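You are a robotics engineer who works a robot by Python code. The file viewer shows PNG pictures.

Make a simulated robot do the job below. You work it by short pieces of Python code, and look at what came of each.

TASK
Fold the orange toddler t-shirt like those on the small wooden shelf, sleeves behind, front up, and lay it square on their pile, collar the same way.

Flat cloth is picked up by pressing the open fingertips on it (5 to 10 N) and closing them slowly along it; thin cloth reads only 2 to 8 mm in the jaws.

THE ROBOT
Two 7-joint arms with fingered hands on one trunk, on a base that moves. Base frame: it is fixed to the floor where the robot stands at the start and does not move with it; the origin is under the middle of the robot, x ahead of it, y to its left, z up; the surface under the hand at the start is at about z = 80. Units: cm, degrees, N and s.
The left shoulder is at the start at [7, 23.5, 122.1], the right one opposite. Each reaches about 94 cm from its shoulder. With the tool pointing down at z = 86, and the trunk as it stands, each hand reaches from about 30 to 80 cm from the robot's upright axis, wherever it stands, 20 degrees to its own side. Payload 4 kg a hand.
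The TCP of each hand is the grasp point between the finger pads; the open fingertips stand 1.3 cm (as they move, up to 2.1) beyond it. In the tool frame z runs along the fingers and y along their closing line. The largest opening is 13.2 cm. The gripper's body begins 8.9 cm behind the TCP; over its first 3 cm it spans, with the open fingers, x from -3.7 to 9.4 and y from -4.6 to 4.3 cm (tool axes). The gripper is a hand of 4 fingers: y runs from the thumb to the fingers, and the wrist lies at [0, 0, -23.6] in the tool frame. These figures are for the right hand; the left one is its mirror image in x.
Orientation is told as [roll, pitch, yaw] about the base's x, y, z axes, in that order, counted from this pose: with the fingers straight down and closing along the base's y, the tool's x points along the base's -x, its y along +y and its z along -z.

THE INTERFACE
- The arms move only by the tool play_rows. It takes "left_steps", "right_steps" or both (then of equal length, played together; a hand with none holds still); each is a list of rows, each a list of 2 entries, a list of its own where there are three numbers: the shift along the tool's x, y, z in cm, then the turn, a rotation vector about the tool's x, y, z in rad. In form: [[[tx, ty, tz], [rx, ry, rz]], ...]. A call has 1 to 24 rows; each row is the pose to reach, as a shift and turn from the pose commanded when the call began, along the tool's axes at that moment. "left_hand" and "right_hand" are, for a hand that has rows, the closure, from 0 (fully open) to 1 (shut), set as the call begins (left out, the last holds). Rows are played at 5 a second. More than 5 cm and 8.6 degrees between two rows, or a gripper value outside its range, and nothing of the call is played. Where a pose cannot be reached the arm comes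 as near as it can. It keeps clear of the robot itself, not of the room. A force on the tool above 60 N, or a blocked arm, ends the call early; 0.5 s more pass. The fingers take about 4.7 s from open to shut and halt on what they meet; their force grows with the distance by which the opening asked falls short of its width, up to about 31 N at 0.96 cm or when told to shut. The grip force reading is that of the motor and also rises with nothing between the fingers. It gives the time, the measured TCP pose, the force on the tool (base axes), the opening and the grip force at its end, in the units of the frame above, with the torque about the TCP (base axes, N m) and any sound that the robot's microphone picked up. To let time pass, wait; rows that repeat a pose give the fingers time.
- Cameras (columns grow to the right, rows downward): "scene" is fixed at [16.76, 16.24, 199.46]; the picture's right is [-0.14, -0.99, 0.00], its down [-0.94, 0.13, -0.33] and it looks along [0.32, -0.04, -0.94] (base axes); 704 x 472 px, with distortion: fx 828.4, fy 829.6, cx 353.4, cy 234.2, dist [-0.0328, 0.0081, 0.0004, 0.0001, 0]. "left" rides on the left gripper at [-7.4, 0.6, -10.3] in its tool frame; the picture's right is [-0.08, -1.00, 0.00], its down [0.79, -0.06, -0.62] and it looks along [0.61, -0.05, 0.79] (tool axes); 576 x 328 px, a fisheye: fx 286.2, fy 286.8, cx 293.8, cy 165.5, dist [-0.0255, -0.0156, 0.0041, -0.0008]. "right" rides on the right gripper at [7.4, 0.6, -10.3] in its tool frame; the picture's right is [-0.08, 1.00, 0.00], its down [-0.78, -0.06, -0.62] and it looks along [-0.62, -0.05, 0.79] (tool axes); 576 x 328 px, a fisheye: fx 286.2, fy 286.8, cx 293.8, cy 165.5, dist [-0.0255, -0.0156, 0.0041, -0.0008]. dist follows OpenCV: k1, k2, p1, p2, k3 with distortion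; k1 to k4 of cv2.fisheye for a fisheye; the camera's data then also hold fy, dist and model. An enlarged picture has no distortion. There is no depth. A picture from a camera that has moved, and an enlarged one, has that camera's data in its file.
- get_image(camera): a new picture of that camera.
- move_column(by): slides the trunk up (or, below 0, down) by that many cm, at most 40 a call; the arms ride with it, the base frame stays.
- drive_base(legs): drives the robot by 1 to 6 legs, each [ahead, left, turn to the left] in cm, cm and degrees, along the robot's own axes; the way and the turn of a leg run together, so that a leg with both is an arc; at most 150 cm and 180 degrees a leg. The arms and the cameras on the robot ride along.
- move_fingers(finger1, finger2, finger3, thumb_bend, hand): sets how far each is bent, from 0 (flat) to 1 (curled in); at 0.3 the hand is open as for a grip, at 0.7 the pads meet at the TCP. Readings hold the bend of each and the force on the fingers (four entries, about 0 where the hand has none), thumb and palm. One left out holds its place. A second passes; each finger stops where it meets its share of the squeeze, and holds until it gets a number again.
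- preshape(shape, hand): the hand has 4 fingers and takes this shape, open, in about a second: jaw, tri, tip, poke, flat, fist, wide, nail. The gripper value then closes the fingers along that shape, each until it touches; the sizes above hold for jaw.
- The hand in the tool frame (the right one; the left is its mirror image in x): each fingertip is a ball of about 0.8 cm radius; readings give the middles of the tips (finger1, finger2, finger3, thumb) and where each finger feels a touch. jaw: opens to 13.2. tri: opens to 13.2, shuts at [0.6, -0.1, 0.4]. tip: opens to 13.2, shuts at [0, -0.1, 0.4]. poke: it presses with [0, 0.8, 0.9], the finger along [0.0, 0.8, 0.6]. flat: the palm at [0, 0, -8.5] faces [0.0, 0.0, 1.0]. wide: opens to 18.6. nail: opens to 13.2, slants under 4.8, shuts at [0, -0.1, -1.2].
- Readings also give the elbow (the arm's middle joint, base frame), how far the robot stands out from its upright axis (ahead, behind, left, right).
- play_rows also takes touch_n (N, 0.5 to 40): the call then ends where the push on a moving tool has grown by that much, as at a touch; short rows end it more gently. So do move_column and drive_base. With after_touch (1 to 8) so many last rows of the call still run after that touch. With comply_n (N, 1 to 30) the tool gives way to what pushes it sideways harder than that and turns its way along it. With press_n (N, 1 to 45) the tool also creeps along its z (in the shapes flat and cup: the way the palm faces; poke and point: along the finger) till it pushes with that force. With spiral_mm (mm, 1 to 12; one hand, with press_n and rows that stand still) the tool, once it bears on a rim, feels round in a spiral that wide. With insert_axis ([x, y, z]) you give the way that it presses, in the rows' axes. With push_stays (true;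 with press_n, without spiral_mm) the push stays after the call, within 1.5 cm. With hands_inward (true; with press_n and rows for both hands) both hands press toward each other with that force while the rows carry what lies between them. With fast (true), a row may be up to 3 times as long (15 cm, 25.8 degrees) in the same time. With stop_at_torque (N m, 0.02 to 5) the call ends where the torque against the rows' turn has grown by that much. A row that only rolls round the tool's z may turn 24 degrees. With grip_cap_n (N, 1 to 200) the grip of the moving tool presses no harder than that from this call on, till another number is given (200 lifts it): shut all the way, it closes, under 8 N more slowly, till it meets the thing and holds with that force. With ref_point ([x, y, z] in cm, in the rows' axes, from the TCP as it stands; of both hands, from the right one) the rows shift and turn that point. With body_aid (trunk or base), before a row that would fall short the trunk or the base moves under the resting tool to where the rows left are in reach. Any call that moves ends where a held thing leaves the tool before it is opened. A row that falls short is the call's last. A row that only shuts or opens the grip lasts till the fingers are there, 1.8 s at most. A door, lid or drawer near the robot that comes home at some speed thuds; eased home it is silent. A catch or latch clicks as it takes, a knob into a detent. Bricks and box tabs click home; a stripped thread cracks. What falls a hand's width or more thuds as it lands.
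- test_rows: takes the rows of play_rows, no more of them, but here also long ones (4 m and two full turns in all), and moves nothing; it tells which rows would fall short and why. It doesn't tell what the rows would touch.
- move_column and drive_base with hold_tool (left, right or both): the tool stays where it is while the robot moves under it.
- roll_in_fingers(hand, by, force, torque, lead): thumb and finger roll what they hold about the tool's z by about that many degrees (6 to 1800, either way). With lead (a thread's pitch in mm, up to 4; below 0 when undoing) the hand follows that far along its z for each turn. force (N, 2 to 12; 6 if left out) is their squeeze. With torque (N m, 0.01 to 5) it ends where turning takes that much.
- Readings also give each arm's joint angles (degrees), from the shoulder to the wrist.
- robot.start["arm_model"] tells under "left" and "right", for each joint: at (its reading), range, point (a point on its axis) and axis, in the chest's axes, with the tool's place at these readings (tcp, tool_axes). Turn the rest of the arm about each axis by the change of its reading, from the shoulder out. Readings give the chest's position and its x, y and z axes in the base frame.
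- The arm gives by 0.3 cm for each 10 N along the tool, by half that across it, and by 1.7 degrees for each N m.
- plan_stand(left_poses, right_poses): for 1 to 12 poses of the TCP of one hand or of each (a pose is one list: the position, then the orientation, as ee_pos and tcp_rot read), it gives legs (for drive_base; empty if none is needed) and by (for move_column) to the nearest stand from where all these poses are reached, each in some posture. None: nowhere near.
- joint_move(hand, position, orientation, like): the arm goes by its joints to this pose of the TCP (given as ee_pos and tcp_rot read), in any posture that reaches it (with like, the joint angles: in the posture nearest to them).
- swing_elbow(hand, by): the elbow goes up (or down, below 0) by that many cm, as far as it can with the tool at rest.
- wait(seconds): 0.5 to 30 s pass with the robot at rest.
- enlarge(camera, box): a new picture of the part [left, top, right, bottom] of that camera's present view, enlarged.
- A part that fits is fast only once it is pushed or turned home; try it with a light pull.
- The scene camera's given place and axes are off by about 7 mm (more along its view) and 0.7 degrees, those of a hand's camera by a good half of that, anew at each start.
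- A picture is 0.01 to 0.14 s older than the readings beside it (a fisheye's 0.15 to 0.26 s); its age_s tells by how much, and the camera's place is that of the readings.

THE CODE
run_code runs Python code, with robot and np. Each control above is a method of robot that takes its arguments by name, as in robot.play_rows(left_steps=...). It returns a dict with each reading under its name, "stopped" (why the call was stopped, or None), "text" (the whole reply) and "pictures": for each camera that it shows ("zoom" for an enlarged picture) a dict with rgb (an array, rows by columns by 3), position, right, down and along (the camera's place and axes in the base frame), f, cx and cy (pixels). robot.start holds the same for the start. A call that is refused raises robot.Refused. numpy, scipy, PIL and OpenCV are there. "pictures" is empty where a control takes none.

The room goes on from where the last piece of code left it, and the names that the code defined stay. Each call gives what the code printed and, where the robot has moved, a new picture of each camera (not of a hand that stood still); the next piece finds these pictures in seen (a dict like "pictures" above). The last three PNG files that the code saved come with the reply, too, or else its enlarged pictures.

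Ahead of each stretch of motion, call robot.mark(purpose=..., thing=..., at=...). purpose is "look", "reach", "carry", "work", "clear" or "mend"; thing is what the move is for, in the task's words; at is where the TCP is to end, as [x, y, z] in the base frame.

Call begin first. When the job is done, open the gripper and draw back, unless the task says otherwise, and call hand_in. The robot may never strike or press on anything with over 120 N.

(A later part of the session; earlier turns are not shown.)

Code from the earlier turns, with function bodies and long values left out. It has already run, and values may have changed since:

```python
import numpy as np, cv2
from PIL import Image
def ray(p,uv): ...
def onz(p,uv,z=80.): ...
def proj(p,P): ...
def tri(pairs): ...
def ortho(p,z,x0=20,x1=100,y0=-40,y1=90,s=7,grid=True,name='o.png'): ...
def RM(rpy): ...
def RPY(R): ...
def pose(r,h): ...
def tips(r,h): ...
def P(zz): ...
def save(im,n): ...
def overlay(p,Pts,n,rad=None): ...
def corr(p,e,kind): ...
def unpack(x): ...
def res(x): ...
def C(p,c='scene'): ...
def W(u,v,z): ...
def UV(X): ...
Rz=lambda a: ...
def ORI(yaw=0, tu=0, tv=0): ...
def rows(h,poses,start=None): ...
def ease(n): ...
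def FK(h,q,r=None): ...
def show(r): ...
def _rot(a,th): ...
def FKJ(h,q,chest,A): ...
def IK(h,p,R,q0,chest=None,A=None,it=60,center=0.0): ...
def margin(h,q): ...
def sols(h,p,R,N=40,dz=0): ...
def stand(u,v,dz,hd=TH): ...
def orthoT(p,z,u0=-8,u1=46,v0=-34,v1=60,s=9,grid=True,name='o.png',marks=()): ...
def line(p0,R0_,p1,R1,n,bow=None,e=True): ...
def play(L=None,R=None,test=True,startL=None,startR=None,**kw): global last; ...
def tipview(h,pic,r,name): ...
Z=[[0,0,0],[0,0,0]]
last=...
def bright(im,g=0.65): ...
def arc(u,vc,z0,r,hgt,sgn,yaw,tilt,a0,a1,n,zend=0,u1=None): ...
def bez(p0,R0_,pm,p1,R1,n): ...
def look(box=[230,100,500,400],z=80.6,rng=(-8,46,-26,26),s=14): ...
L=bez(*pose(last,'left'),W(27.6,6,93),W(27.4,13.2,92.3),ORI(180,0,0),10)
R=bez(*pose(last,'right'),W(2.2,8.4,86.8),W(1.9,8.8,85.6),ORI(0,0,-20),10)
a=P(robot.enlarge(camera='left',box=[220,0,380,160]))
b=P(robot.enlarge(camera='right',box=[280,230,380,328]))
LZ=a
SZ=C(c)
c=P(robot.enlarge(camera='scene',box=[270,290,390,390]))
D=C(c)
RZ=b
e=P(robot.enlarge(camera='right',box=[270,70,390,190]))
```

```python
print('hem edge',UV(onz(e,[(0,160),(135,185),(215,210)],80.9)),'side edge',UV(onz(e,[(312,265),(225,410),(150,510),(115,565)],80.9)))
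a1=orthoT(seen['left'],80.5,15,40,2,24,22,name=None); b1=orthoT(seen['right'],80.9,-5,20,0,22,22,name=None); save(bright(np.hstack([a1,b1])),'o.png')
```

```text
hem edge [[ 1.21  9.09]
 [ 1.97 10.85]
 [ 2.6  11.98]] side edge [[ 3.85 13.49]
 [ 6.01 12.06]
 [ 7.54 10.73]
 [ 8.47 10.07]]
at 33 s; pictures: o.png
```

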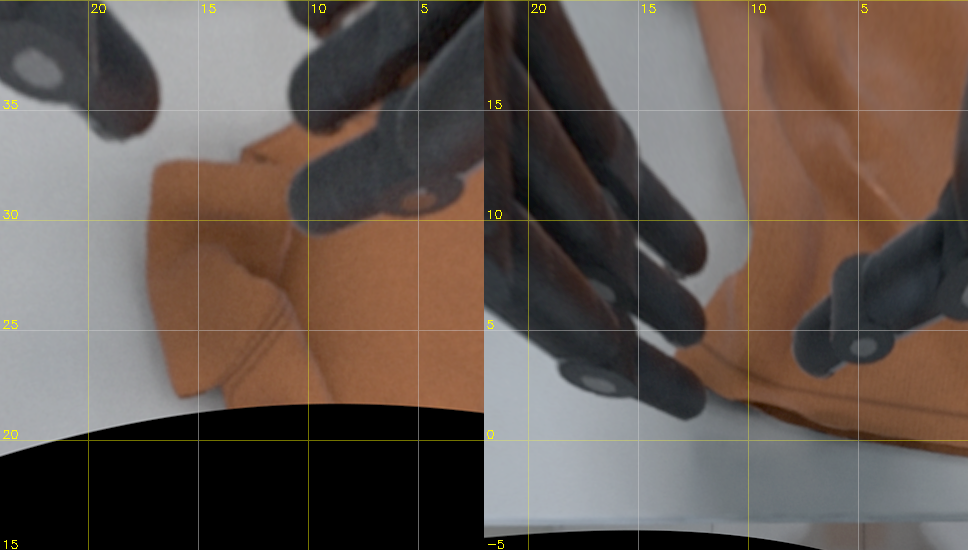

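```python
gL=W(29.3,15.6,82.4); gR=W(4.15,10.64,82.8)
robot.mark(purpose='mend',thing='orange toddler t-shirt, left sleeve and left hem corner',at=gR.tolist())
play(line(*pose(last,'left'),gL,ORI(180,0,7),7),line(*pose(last,'right'),gR,ORI(-30),7))
last=robot.play_rows(left_steps=[Z]*6,right_steps=[Z]*6,press_n=6); show(last)
a=P(robot.enlarge(camera='left',box=[190,40,400,250])); b=P(robot.enlarge(camera='right',box=[190,40,400,250]))
save(np.hstack([bright(a['rgb']),bright(b['rgb'])]),'t.png')
```

```text
t 35.7 stopped None
left uv [29.34 15.52] z 82.49 rot [7.2, 0.0, -173.1] F [0.0, 0.0, 0.0] gap 2.67 grip 0.0 ff [0.1, 0.1, 0.0, 0.0, 0.0, 0.0] 
   q [98.0, 23.8, -121.2, 78.4, -57.6, 16.4, 56.8] elbow [43.61, 44.29, 125.2] tips [[-2.24, 2.09, 0.46], [-0.01, 2.05, 0.56], [2.4, 2.12, 0.44], [-0.08, -2.27, 0.28]]
right uv [ 4.11 10.68] z 82.85 rot [0.2, 0.0, -23.3] F [-0.2, 0.1, -0.1] gap 2.62 grip 0.1 ff [0.0, 0.0, 0.1, 0.0, 0.0, 0.0] 
   q [100.4, -10.1, -114.0, 103.1, -62.6, 4.0, 142.6] elbow [50.4, -4.99, 127.1] tips [[2.26, 2.06, 0.49], [0.0, 2.11, 0.52], [-2.25, 2.07, 0.53], [-0.02, -2.27, 0.44]]
t 37.4 stopped None
left uv [29.35 15.41] z 81.27 rot [7.0, 0.1, -173.1] F [-0.9, 1.3, 4.9] gap 2.69 grip 0.1 ff [0.0, 0.0, 0.0, 0.0, 3.8, 0.0] 
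   q [96.5, 23.1, -121.4, 77.1, -56.9, 15.8, 56.4] elbow [43.8, 43.9, 124.41] tips [[-2.24, 2.09, 0.46], [-0.01, 2.05, 0.56], [2.4, 2.12, 0.44], [-0.08, -2.27, 0.28]]
right uv [ 4.11 10.71] z 81.89 rot [0.0, 0.0, -23.3] F [1.2, 0.1, 8.2] gap 2.69 grip 0.1 ff [0.1, 0.1, 0.1, 0.1, 0.0, 0.1] 
   q [99.2, -10.5, -114.9, 102.0, -62.2, 3.3, 141.9] elbow [50.41, -4.82, 126.31] tips [[2.26, 2.06, 0.49], [0.0, 2.11, 0.52], [-2.25, 2.07, 0.53], [-0.08, -2.2, 0.27]]
at 37 s; pictures: scene, right, left, t.png
```

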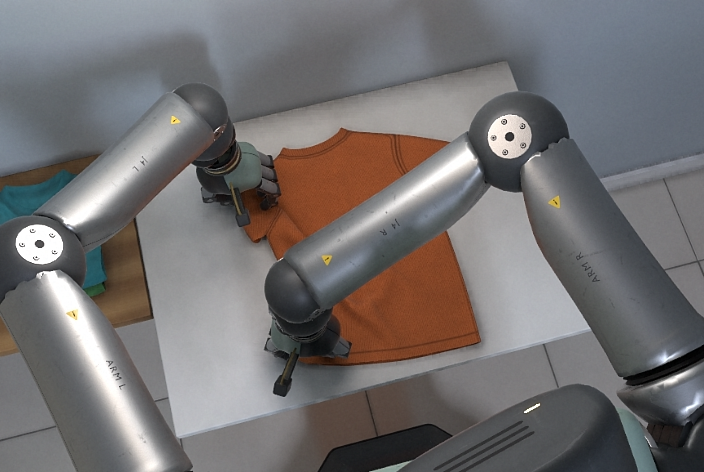

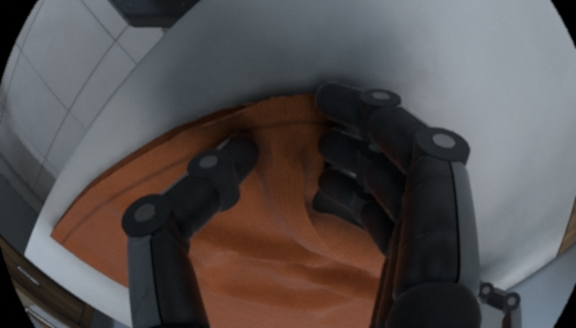

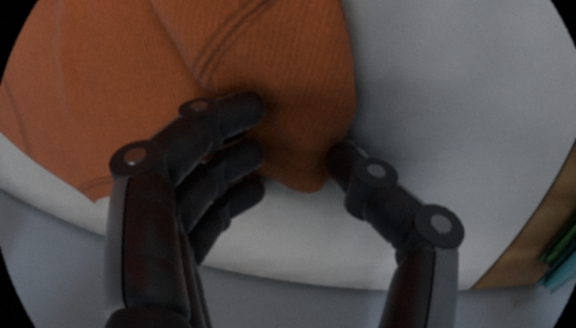

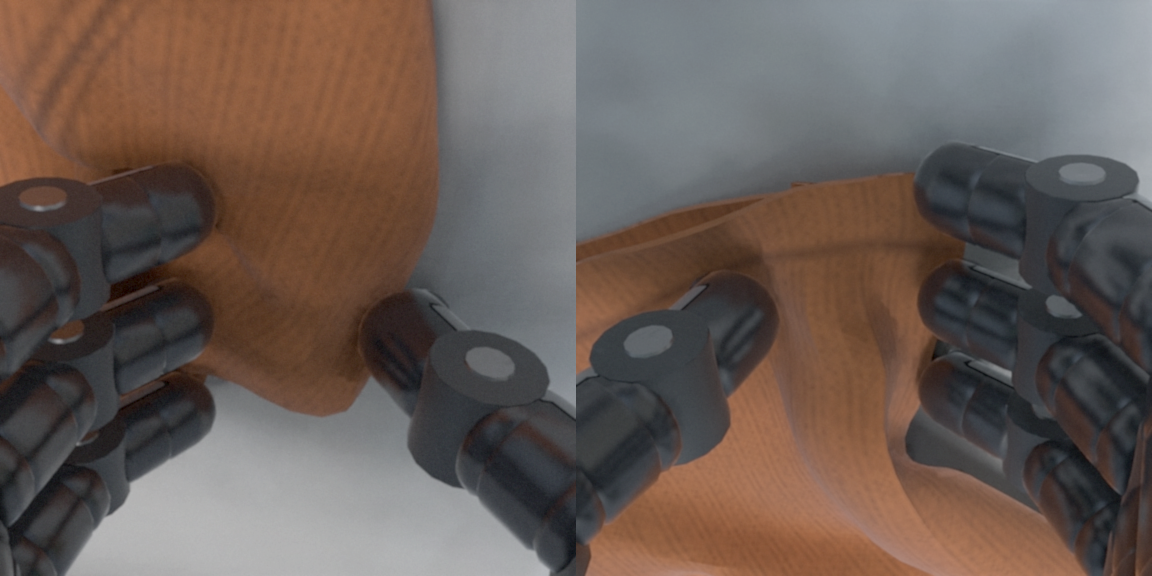

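```python
last=robot.play_rows(left_steps=[Z]*7,right_steps=[Z]*7,left_hand=0.985,right_hand=0.985,press_n=6); show(last)
def hands(bl=[190,40,400,250],br=[190,40,400,250]):
    a=P(robot.enlarge(camera='left',box=bl)); b=P(robot.enlarge(camera='right',box=br))
    save(np.hstack([bright(a['rgb']),bright(b['rgb'])]),'t.png'); return a,b
hands();
```

```text
t 40.8 stopped None
left uv [29.29 15.35] z 81.17 rot [7.3, 0.1, -173.0] F [-0.9, 0.7, 5.2] gap 0.0 grip 31.8 ff [0.1, 0.0, 0.0, 0.1, 0.1, 0.1] 
   q [96.4, 23.4, -121.2, 77.3, -56.7, 15.7, 56.4] elbow [43.79, 44.1, 124.3] tips [[-2.27, -0.72, 0.02], [0.01, 1.38, 0.79], [2.36, -1.14, -0.16], [0.03, -0.35, 0.06]]
right uv [ 4.14 10.73] z 81.94 rot [0.3, 0.0, -23.2] F [1.4, 0.7, 6.7] gap 0.0 grip 31.1 ff [0.0, 0.0, 0.0, 0.0, 0.0, 0.0] 
   q [99.2, -10.3, -114.8, 102.2, -62.2, 3.1, 141.8] elbow [50.5, -4.89, 126.3] tips [[2.4, -1.23, -0.15], [0.05, 1.13, 0.59], [-2.29, -0.5, 0.15], [-0.01, -0.78, 0.2]]
at 41 s; pictures: scene, right, left, t.png
```

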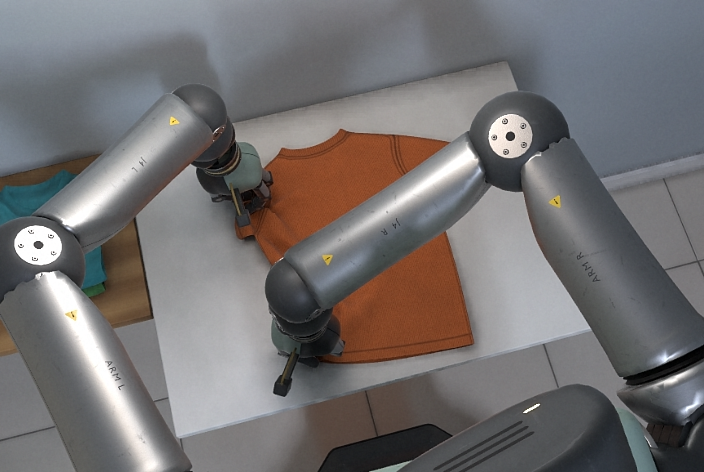

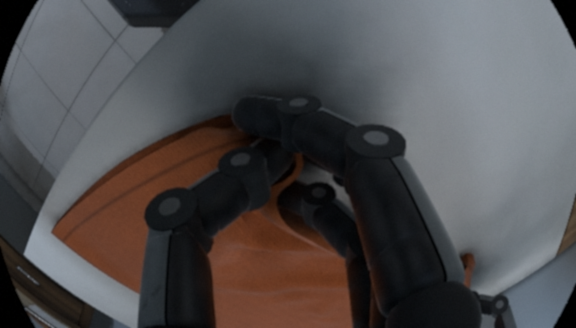

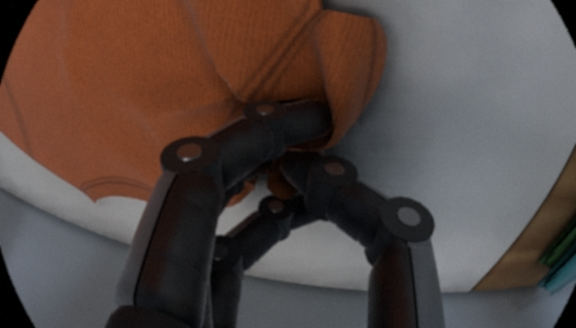

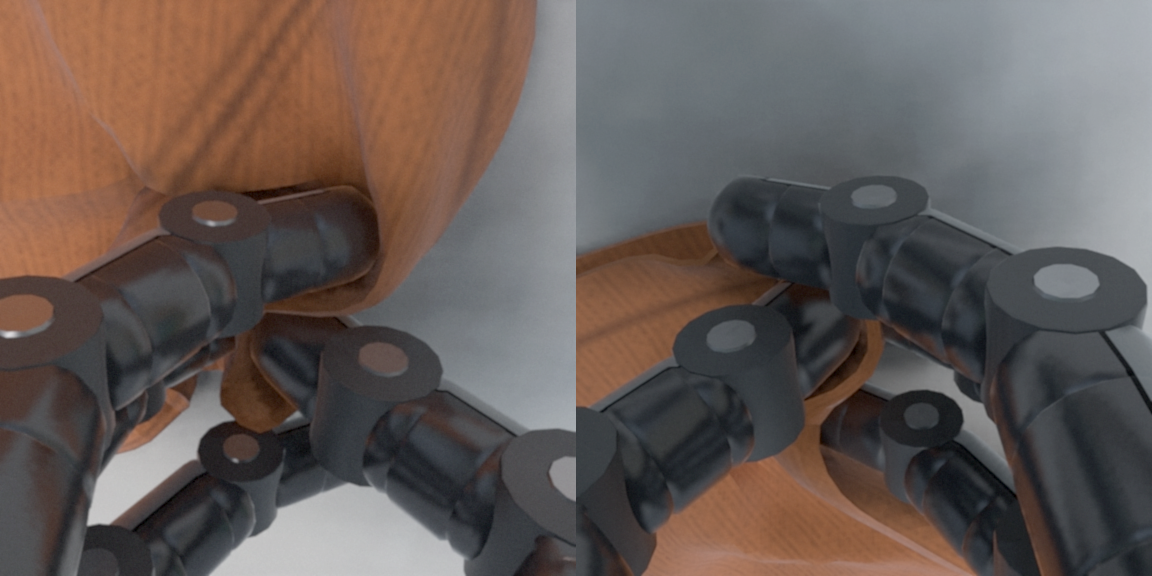

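```python
robot.mark(purpose='mend',thing='orange toddler t-shirt, draw the left side flat',at=W(0.5,15,84).tolist())
L=bez(*pose(last,'left'),W(29,17,84),W(28.0,21.5,83.8),ORI(180,0,5),10)
R=bez(*pose(last,'right'),W(3.2,11.8,84),W(0.4,15.0,83.8),ORI(0,0,0),10)
play(L,R)
look([200,100,500,400]); hands([60,0,520,300],[130,0,450,300]);
```

```text
t 43.3 stopped None
left uv [27.91 21.55] z 83.49 rot [4.9, -0.2, -172.8] F [-3.6, -2.1, -0.5] gap 0.0 grip 31.7 ff [0.0, 0.0, 0.0, 0.1, 0.0, 0.0] 
   q [100.7, 30.9, -122.1, 83.5, -60.6, 14.9, 53.6] elbow [41.3, 48.01, 126.09] tips [[-2.28, -0.49, 0.03], [0.01, 1.6, 0.91], [2.36, -1.14, -0.16], [-0.09, 0.11, 0.0]]
right uv [ 0.48 15.  ] z 83.52 rot [-0.4, 0.0, 7.2] F [3.6, 2.0, 0.0] gap 0.0 grip 30.8 ff [0.0, 0.0, 0.1, 0.1, 0.1, 0.1] 
   q [104.1, -19.2, -113.5, 100.6, -60.4, 8.1, 119.1] elbow [47.62, -0.1, 128.5] tips [[2.4, -1.23, -0.15], [-0.04, 1.24, 0.73], [-2.3, -0.6, 0.16], [0.03, -0.57, 0.11]]
at 43 s; pictures: scene, right, left, o.png, t.png
```

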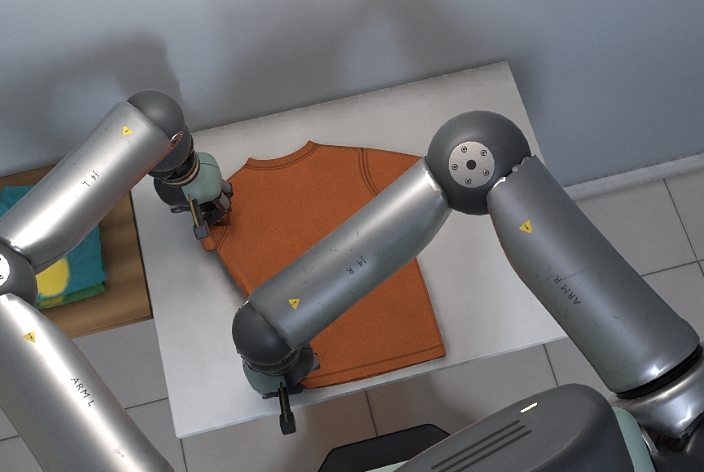

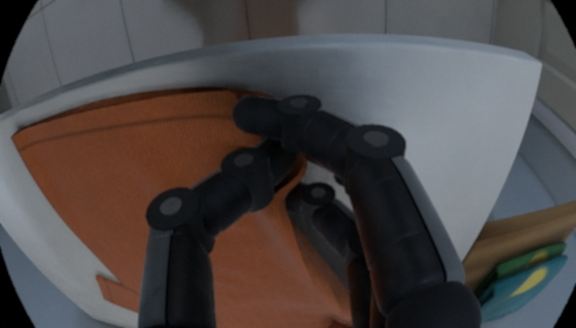

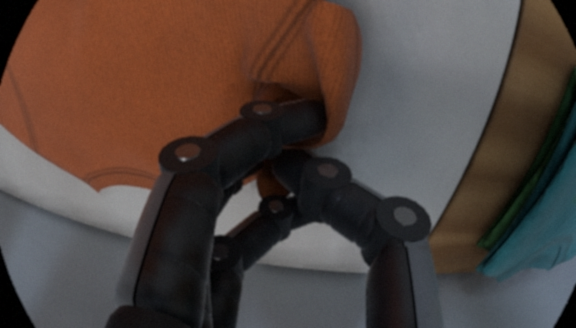

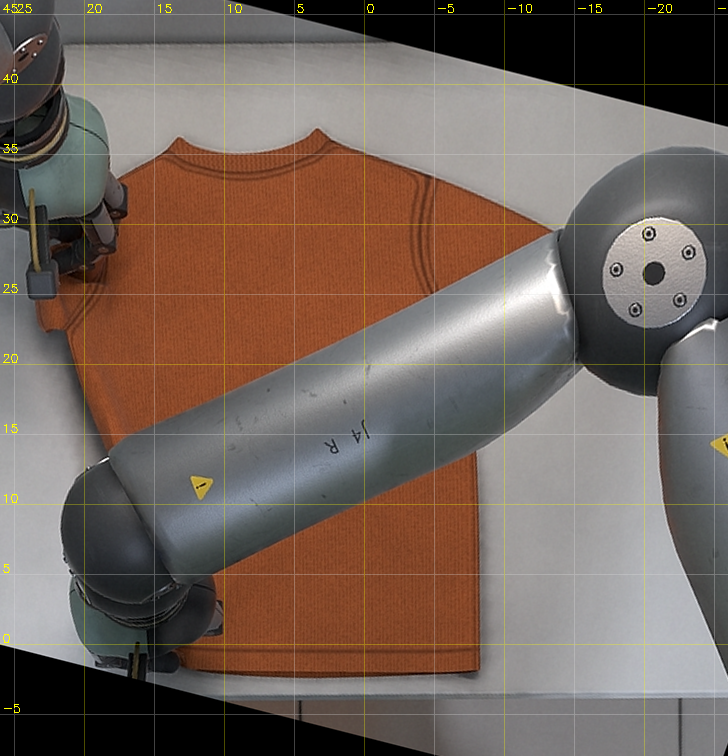

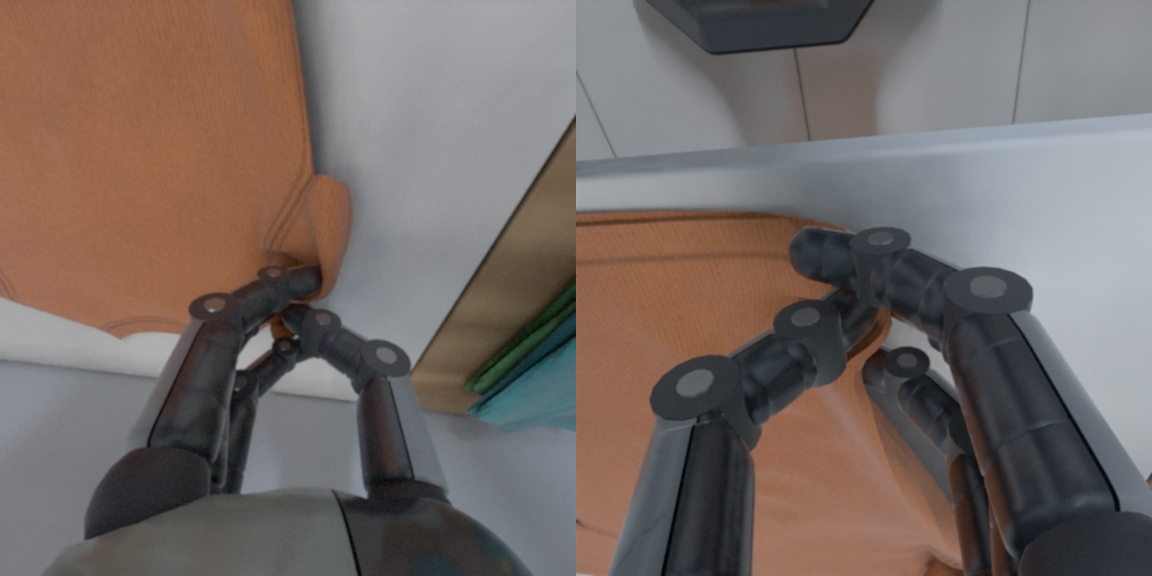

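```python
robot.mark(purpose='mend',thing='orange toddler t-shirt, let the bunched sleeve open',at=W(26.5,22,88).tolist())
pl,Rl=pose(last,'left'); pr,Rr=pose(last,'right')
p1=W(27.0,21.8,83.6)
L=line(pl,Rl,p1,Rl,3)+[(p1,Rl)]*6+line(p1,Rl,W(26.0,22.5,88.5),ORI(180),6)
R=line(pr,Rr,W(0.9,16.5,83.5),ORI(0),6)+[(W(0.9,16.5,83.5),ORI(0))]*9
play(L,R,left_hand=0.6)
look([170,100,470,400],rng=(-8,46,-18,34)); hands([100,0,480,280],[130,0,450,300]);
```

```text
t 46.7 stopped None
left uv [26.14 22.51] z 88.67 rot [-0.2, -0.1, -173.3] F [0.2, 0.0, -0.1] gap 5.3 grip 0.1 ff [0.1, 0.1, 0.0, 0.1, 0.1, 0.0] 
   q [107.3, 31.4, -121.9, 90.1, -67.5, 14.4, 56.9] elbow [40.41, 48.2, 129.79] tips [[-2.34, 3.37, 0.54], [-0.07, 3.49, 0.48], [2.32, 3.41, 0.45], [0.04, -3.61, 0.32]]
right uv [ 0.86 16.47] z 83.54 rot [0.0, 0.0, 6.7] F [-0.1, 0.1, -0.1] gap 0.0 grip 31.1 ff [0.0, 0.0, 0.0, 0.0, 0.1, 0.0] 
   q [103.5, -20.8, -113.5, 97.4, -60.3, 8.8, 118.4] elbow [47.19, 0.69, 128.29] tips [[2.4, -1.23, -0.15], [0.0, 1.4, 0.82], [-2.28, -1.43, -0.22], [-0.01, -0.06, -0.15]]
at 47 s; pictures: scene, right, left, o.png, t.png
```

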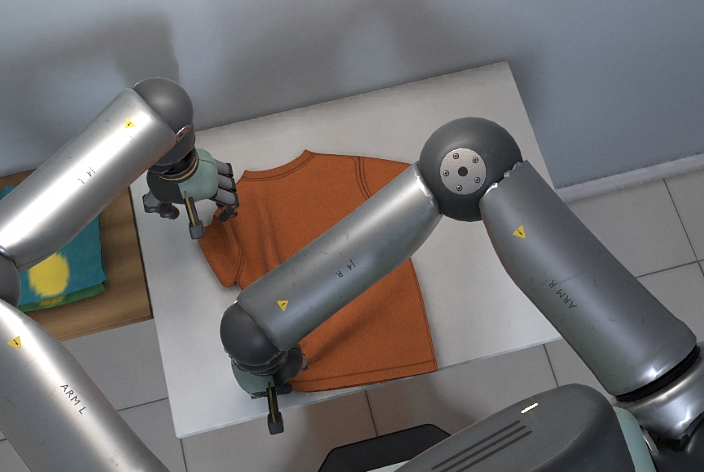

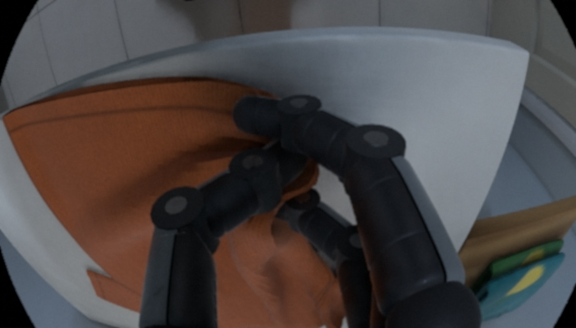

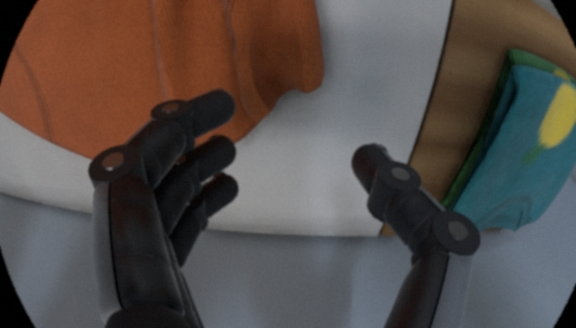

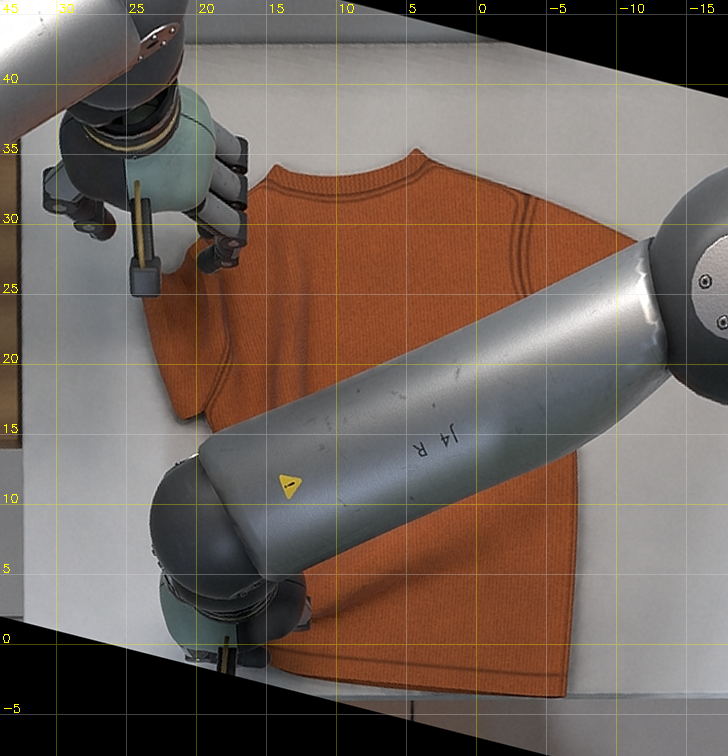

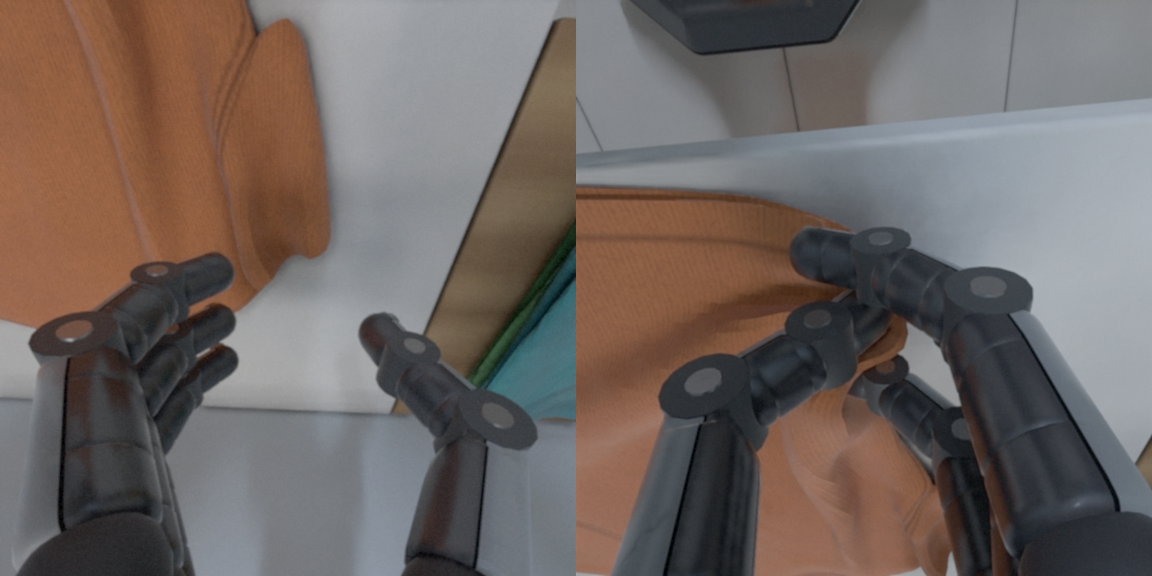

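```python
a,b=hands([200,0,360,160],[230,110,400,328]); LZ=a
c=P(robot.enlarge(camera='scene',box=[180,180,300,310])); save(bright(c['rgb'],0.8),'c.png'); SZ=C(c)
d=P(robot.enlarge(camera='left',box=[0,0,576,200])); orthoT(d,80.4,-5,40,-12,32,16); im=np.array(Image.open('o.png')); save(bright(im),'o.png')
```

```text
at 47 s; pictures: t.png, c.png, o.png
```

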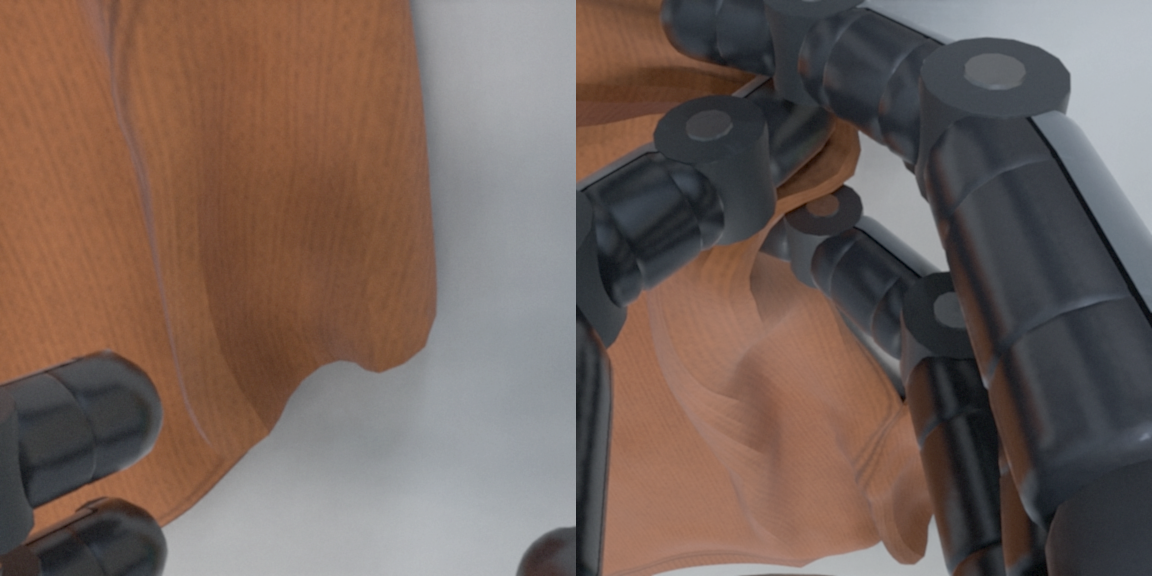

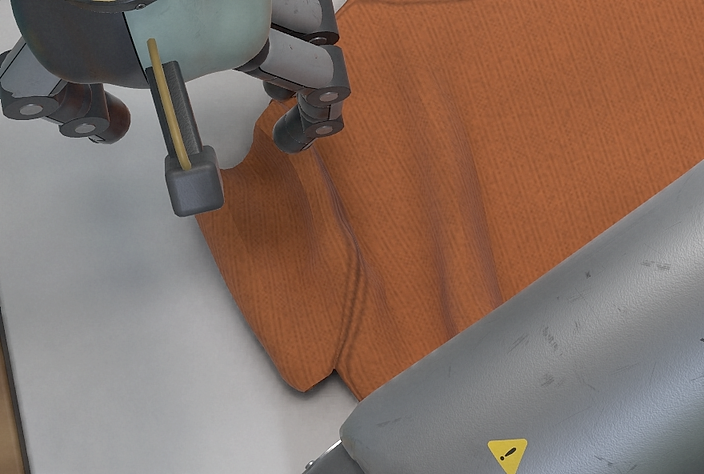

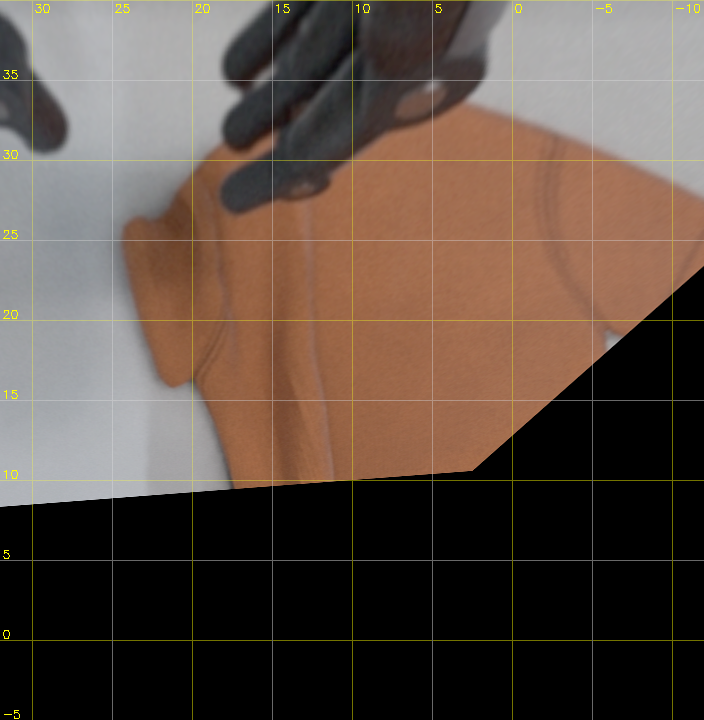

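```python
gL=W(23.7,22.9,82.3)
robot.mark(purpose='mend',thing='orange toddler t-shirt, left sleeve end',at=gL.tolist())
play(line(*pose(last,'left'),gL,ORI(188,0,5),7),None,left_hand=0.82)
last=robot.play_rows(left_steps=[Z]*6,press_n=7); show(last)
a0=P(robot.enlarge(camera='left',box=[190,40,400,250]))
last=robot.move_fingers(hand='left',finger1=0.68,finger2=0.72,finger3=0.68,thumb_bend=0.72); show(last); print(last['left_bend'])
a1=P(robot.enlarge(camera='left',box=[190,40,400,250])); save(np.hstack([bright(a0['rgb']),bright(a1['rgb'])]),'t.png')
```

```text
t 48.5 stopped None
left uv [23.73 22.93] z 82.23 rot [4.8, -0.6, -165.3] F [0.2, 0.1, 0.1] gap 2.29 grip 0.0 ff [0.0, 0.1, 0.0, 0.1, 0.1, 0.0] 
   q [100.6, 37.1, -122.3, 93.7, -59.6, 9.3, 63.8] elbow [38.99, 51.11, 125.79] tips [[-2.29, 1.97, 0.53], [-0.01, 2.0, 0.6], [2.33, 2.07, 0.48], [-0.06, -2.11, 0.39]]
right uv [ 0.88 16.47] z 83.53 rot [0.0, 0.0, 6.7] F [0.0, 0.1, -0.1] gap 0.0 grip 30.8 ff [0.0, 0.1, 0.0, 0.1, 0.0, 0.1] 
   q [103.7, -20.7, -113.4, 97.5, -60.4, 8.9, 118.5] elbow [47.19, 0.69, 128.29] tips [[2.4, -1.23, -0.15], [0.0, 1.4, 0.82], [-2.28, -1.43, -0.22], [-0.01, -0.06, -0.15]]
t 50.1 stopped None
left uv [23.74 22.83] z 81.11 rot [4.6, -0.5, -165.3] F [-1.0, 1.0, 6.3] gap 2.34 grip 0.0 ff [0.0, 0.1, 0.0, 0.1, 6.0, 0.1] 
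   q [99.2, 36.5, -122.4, 92.7, -58.9, 8.5, 63.6] elbow [39.3, 50.79, 125.09] tips [[-2.29, 1.97, 0.53], [-0.01, 2.0, 0.6], [2.33, 2.07, 0.48], [-0.01, -2.05, 0.34]]
right uv [ 0.83 16.48] z 83.54 rot [0.0, 0.0, 6.7] F [-0.1, 0.0, -0.2] gap 0.0 grip 31.4 ff [0.1, 0.0, 0.1, 0.1, 0.1, 0.1] 
   q [103.6, -20.7, -113.4, 97.5, -60.4, 8.9, 118.4] elbow [47.19, 0.7, 128.22] tips [[2.4, -1.23, -0.15], [0.0, 1.4, 0.82], [-2.28, -1.43, -0.22], [-0.01, -0.06, -0.15]]
t 51.3 stopped None
left uv [23.78 22.87] z 81.1 rot [4.7, -0.5, -165.2] F [-0.7, 2.1, 6.6] gap 1.36 grip 2.1 ff [0.1, 0.0, 0.0, 0.0, 4.5, 0.0] 
   q [99.2, 36.6, -122.4, 92.6, -58.8, 8.5, 63.5] elbow [39.3, 50.79, 125.09] tips [[-2.35, 1.17, 0.59], [-0.03, 1.41, 0.56], [2.33, 1.1, 0.46], [0.02, -0.46, 0.38]]
right uv [ 0.84 16.49] z 83.54 rot [0.0, 0.0, 6.7] F [0.1, 0.0, -0.2] gap 0.0 grip 31.0 ff [0.0, 0.0, 0.0, 0.1, 0.0, 0.0] 
   q [103.6, -20.7, -113.4, 97.5, -60.4, 8.9, 118.4] elbow [47.19, 0.7, 128.22] tips [[2.4, -1.23, -0.15], [0.0, 1.4, 0.82], [-2.28, -1.43, -0.22], [-0.01, -0.06, -0.15]]
[0.68, 0.66, 0.68, 0.7]
at 51 s; pictures: scene, left, t.png
```

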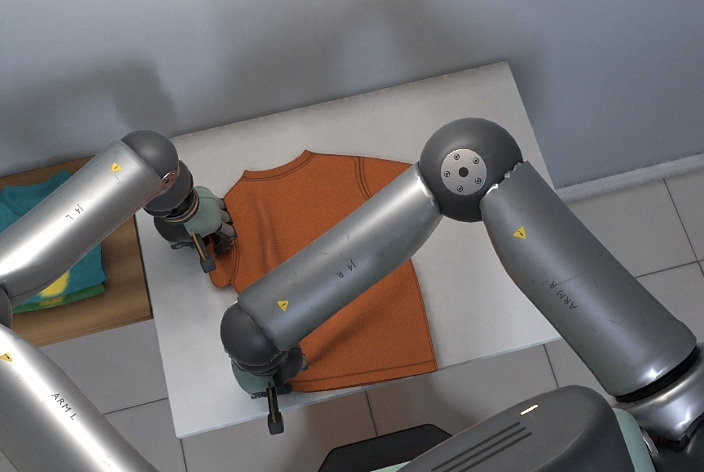

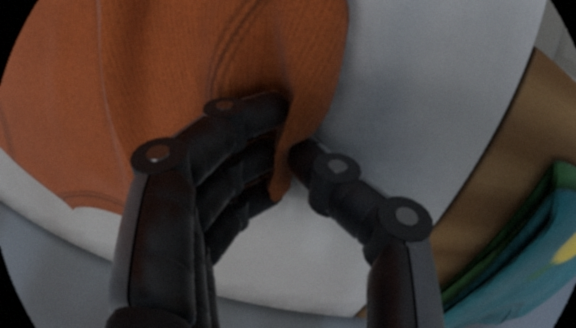

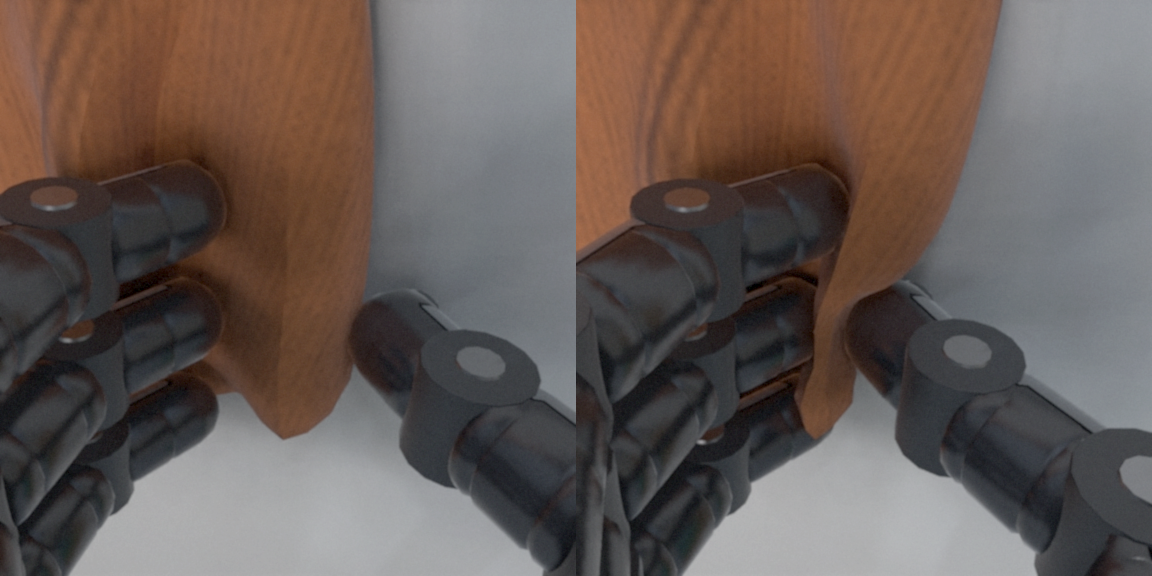

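```python
robot.mark(purpose='work',thing='orange toddler t-shirt, fold the left side in',at=W(26,26.5,87).tolist())
L=bez(*pose(last,'left'),W(24.5,24,85),W(26.0,26.6,86.8),ORI(182,0,0),9)
R=line(*pose(last,'right'),W(0,17.6,84.0),ORI(0,0,-15),9)
play(L,R)
look([170,100,470,400],rng=(-8,46,-18,34)); hands([100,0,480,280],[130,0,450,300]);
```

```text
t 53.6 stopped None
left uv [25.92 26.47] z 86.44 rot [0.4, -0.1, -171.5] F [-2.0, -1.4, -0.4] gap 1.26 grip 0.0 ff [0.0, 0.0, 0.0, 0.1, 0.1, 0.0] 
   q [105.8, 36.2, -123.4, 89.7, -65.8, 12.9, 53.8] elbow [38.9, 50.59, 128.39] tips [[-2.27, 1.39, 0.7], [-0.05, 1.72, 0.71], [2.33, 1.1, 0.46], [-0.01, -0.18, 0.58]]
right uv [ 0.03 17.55] z 84.0 rot [15.0, 0.1, 6.8] F [2.0, 1.3, 0.0] gap 0.0 grip 31.2 ff [0.1, 0.0, 0.0, 0.0, 0.1, 0.0] 
   q [100.3, -9.9, -112.6, 109.0, -50.4, -5.1, 117.4] elbow [50.4, -5.09, 126.91] tips [[2.34, -1.42, -0.28], [0.06, 1.49, 0.81], [-2.32, -1.29, -0.08], [0.02, 0.15, -0.03]]
at 54 s; pictures: scene, right, left, o.png, t.png
```

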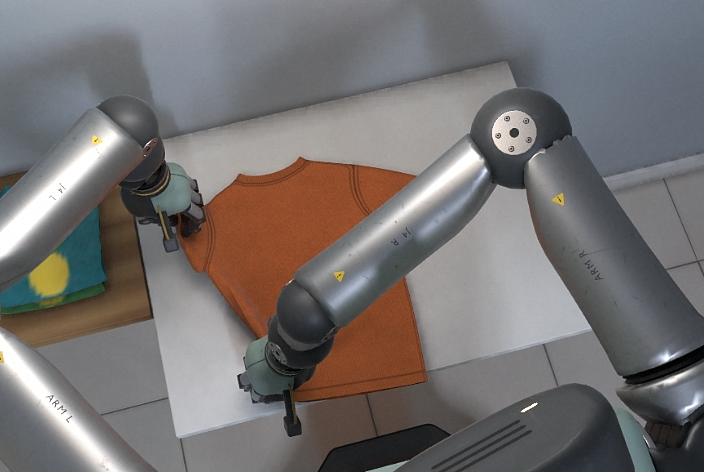

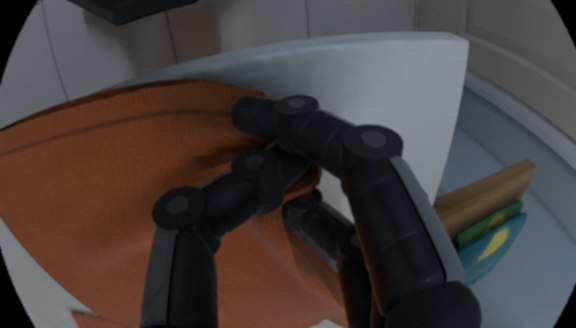

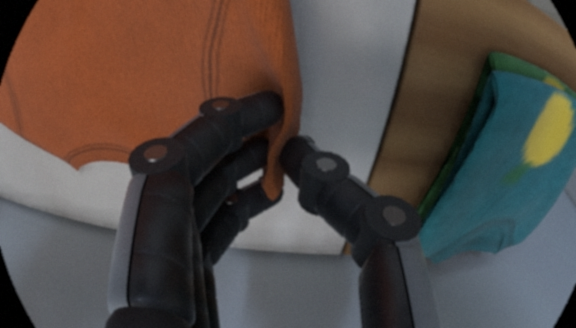

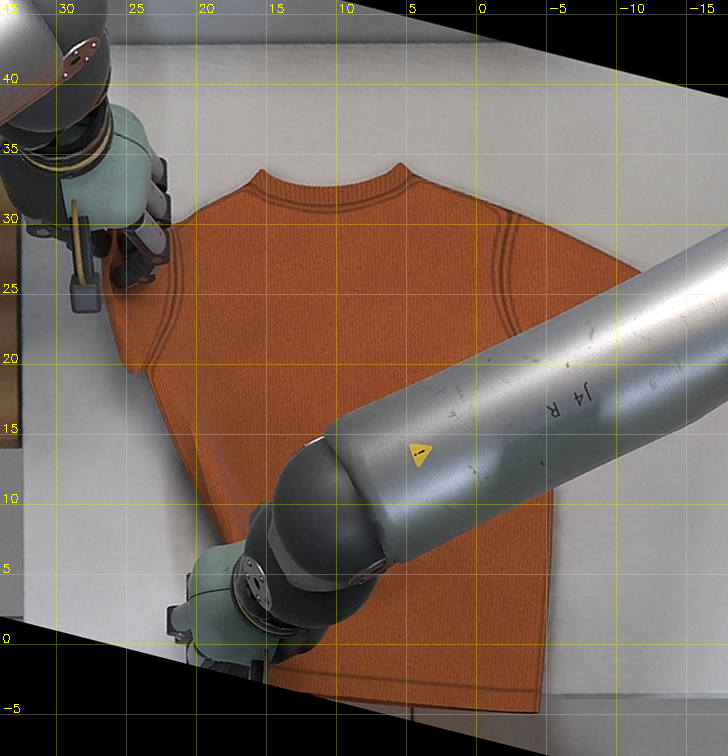

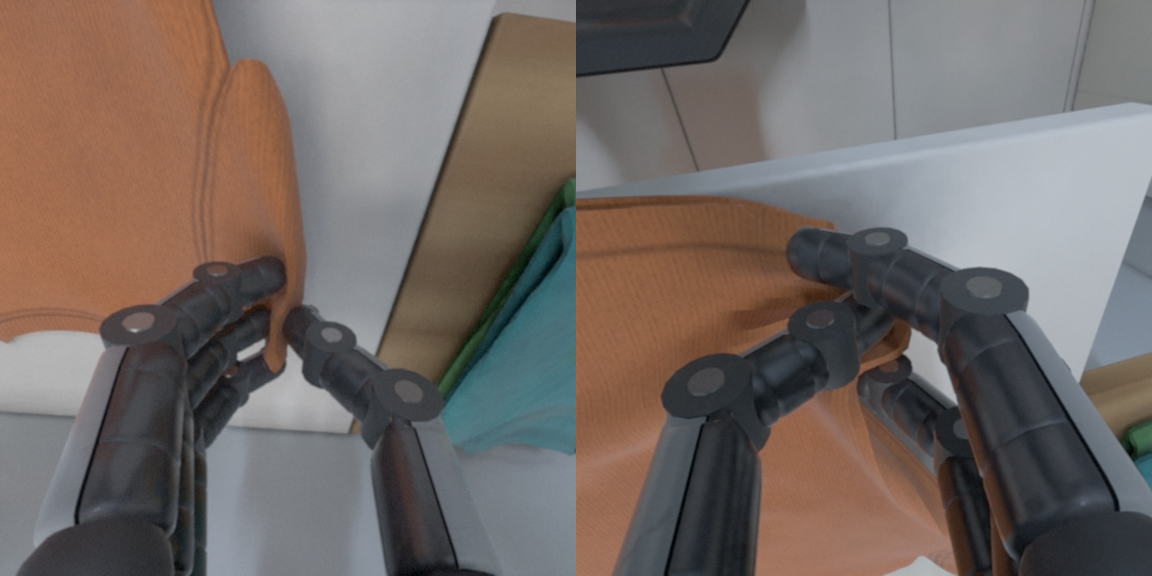

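```python
robot.mark(purpose='mend',thing='orange toddler t-shirt, left hem corner',at=W(0.5,21,85.5).tolist())
p1=W(0.8,19.2,83.4)
L=line(*pose(last,'left'),W(24.3,26.8,84.5),ORI(182),5)
R=line(*pose(last,'right'),p1,ORI(0,0,-12),5)
play(L,R)
R=[(p1,ORI(0,0,-12))]*4+line(p1,ORI(0,0,-12),W(0.2,20.5,86.0),ORI(0,0,-8),5)
play(None,R,right_hand=0.72)
look([170,100,470,420],rng=(-10,44,-18,34)); hands([100,0,480,280],[130,0,450,300]);
```

```text
t 55.5 stopped None
left uv [24.37 26.81] z 84.54 rot [0.0, 0.0, -170.9] F [0.0, 0.1, 0.1] gap 1.18 grip 0.1 ff [0.0, 0.0, 0.0, 0.0, 0.1, 0.0] 
   q [105.1, 37.5, -125.1, 93.0, -63.6, 10.3, 56.2] elbow [38.5, 51.29, 127.79] tips [[-2.27, 1.13, 0.61], [-0.05, 1.72, 0.71], [2.33, 1.1, 0.46], [-0.01, -0.18, 0.58]]
right uv [ 0.76 19.15] z 83.44 rot [12.4, 0.1, 6.7] F [0.2, 0.0, 0.0] gap 0.0 grip 30.8 ff [0.0, 0.0, 0.0, 0.1, 0.0, 0.0] 
   q [101.0, -14.4, -113.1, 103.1, -51.4, -1.0, 117.3] elbow [49.29, -2.61, 127.02] tips [[2.34, -1.42, -0.28], [-0.05, 1.54, 0.94], [-2.35, -1.37, -0.16], [-0.03, 0.22, -0.2]]
t 57.7 stopped None
left uv [24.38 26.83] z 84.53 rot [0.0, 0.0, -170.9] F [0.2, 0.1, 0.1] gap 1.17 grip 0.0 ff [0.0, 0.0, 0.0, 0.1, 0.0, 0.0] 
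   q [105.1, 37.5, -125.1, 93.0, -63.7, 10.3, 56.2] elbow [38.51, 51.2, 127.79] tips [[-2.27, 1.13, 0.61], [-0.05, 1.72, 0.71], [2.33, 1.1, 0.46], [-0.01, -0.18, 0.58]]
right uv [ 0.23 20.61] z 85.93 rot [7.7, -0.2, 6.7] F [0.2, 0.1, 0.0] gap 3.76 grip 0.1 ff [0.0, 0.1, 0.1, 0.0, 0.0, 0.0] 
   q [104.1, -19.6, -109.4, 98.5, -57.6, 5.6, 119.3] elbow [47.39, 0.18, 128.69] tips [[2.21, 2.67, 0.58], [-0.04, 2.62, 0.48], [-2.24, 2.73, 0.48], [-0.07, -2.85, 0.26]]
at 58 s; pictures: scene, right, left, o.png, t.png
```

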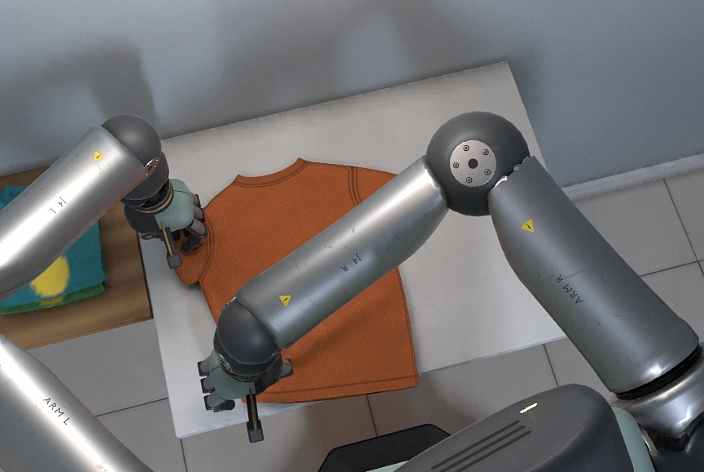

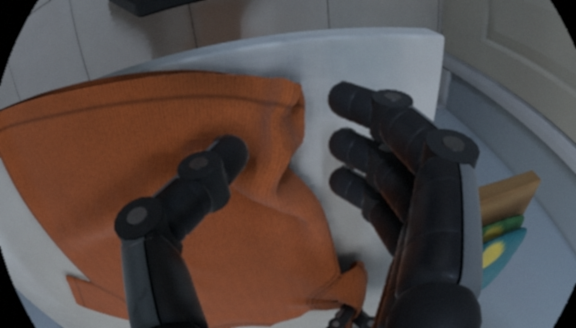

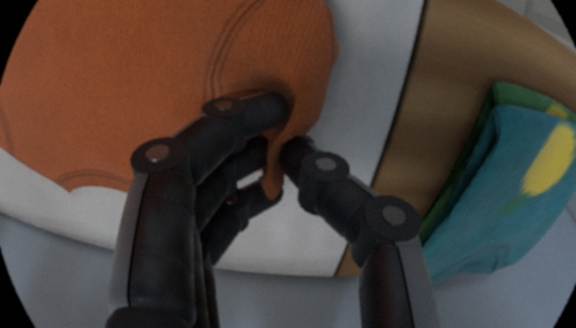

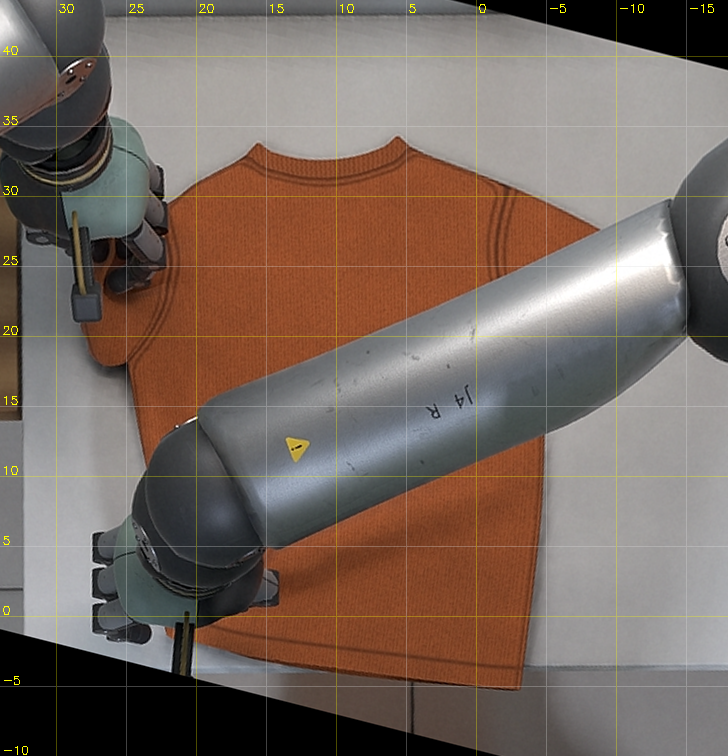

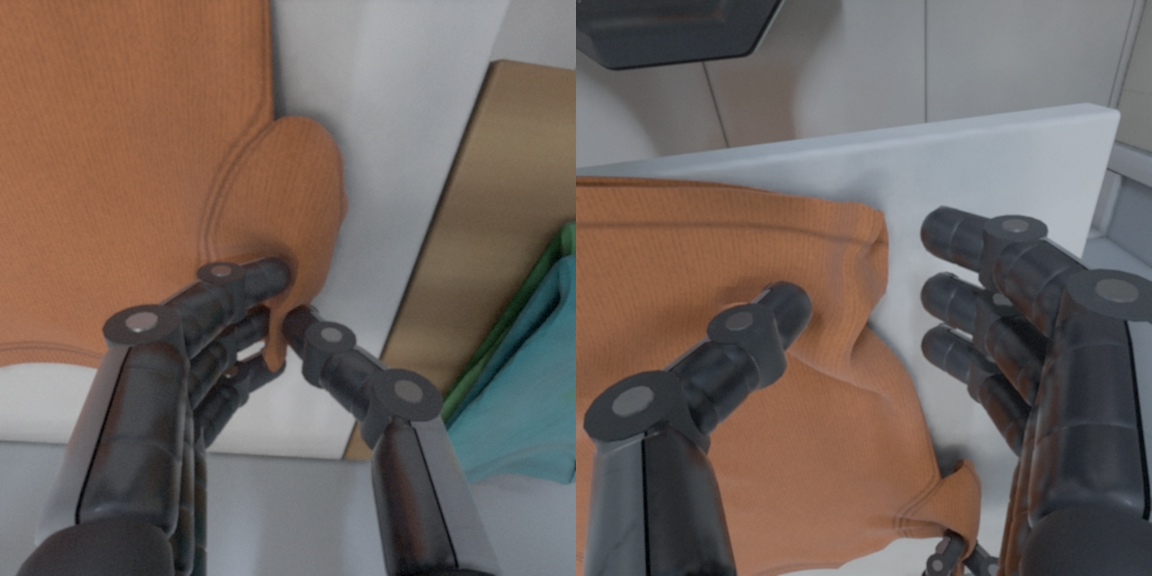

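```python
e=P(robot.enlarge(camera='right',box=[220,50,370,230])); 
b1=orthoT(e,81.3,-6,14,10,28,28,name=None); b1=cv2.resize(b1,(int(b1.shape[1]*576/b1.shape[0]),576)); save(bright(np.hstack([e['rgb'],b1])),'t.png')
c=P(robot.enlarge(camera='scene',box=[190,340,310,445])); save(bright(c['rgb'],0.8),'c.png')
```

```text
at 58 s; pictures: t.png, c.png
```

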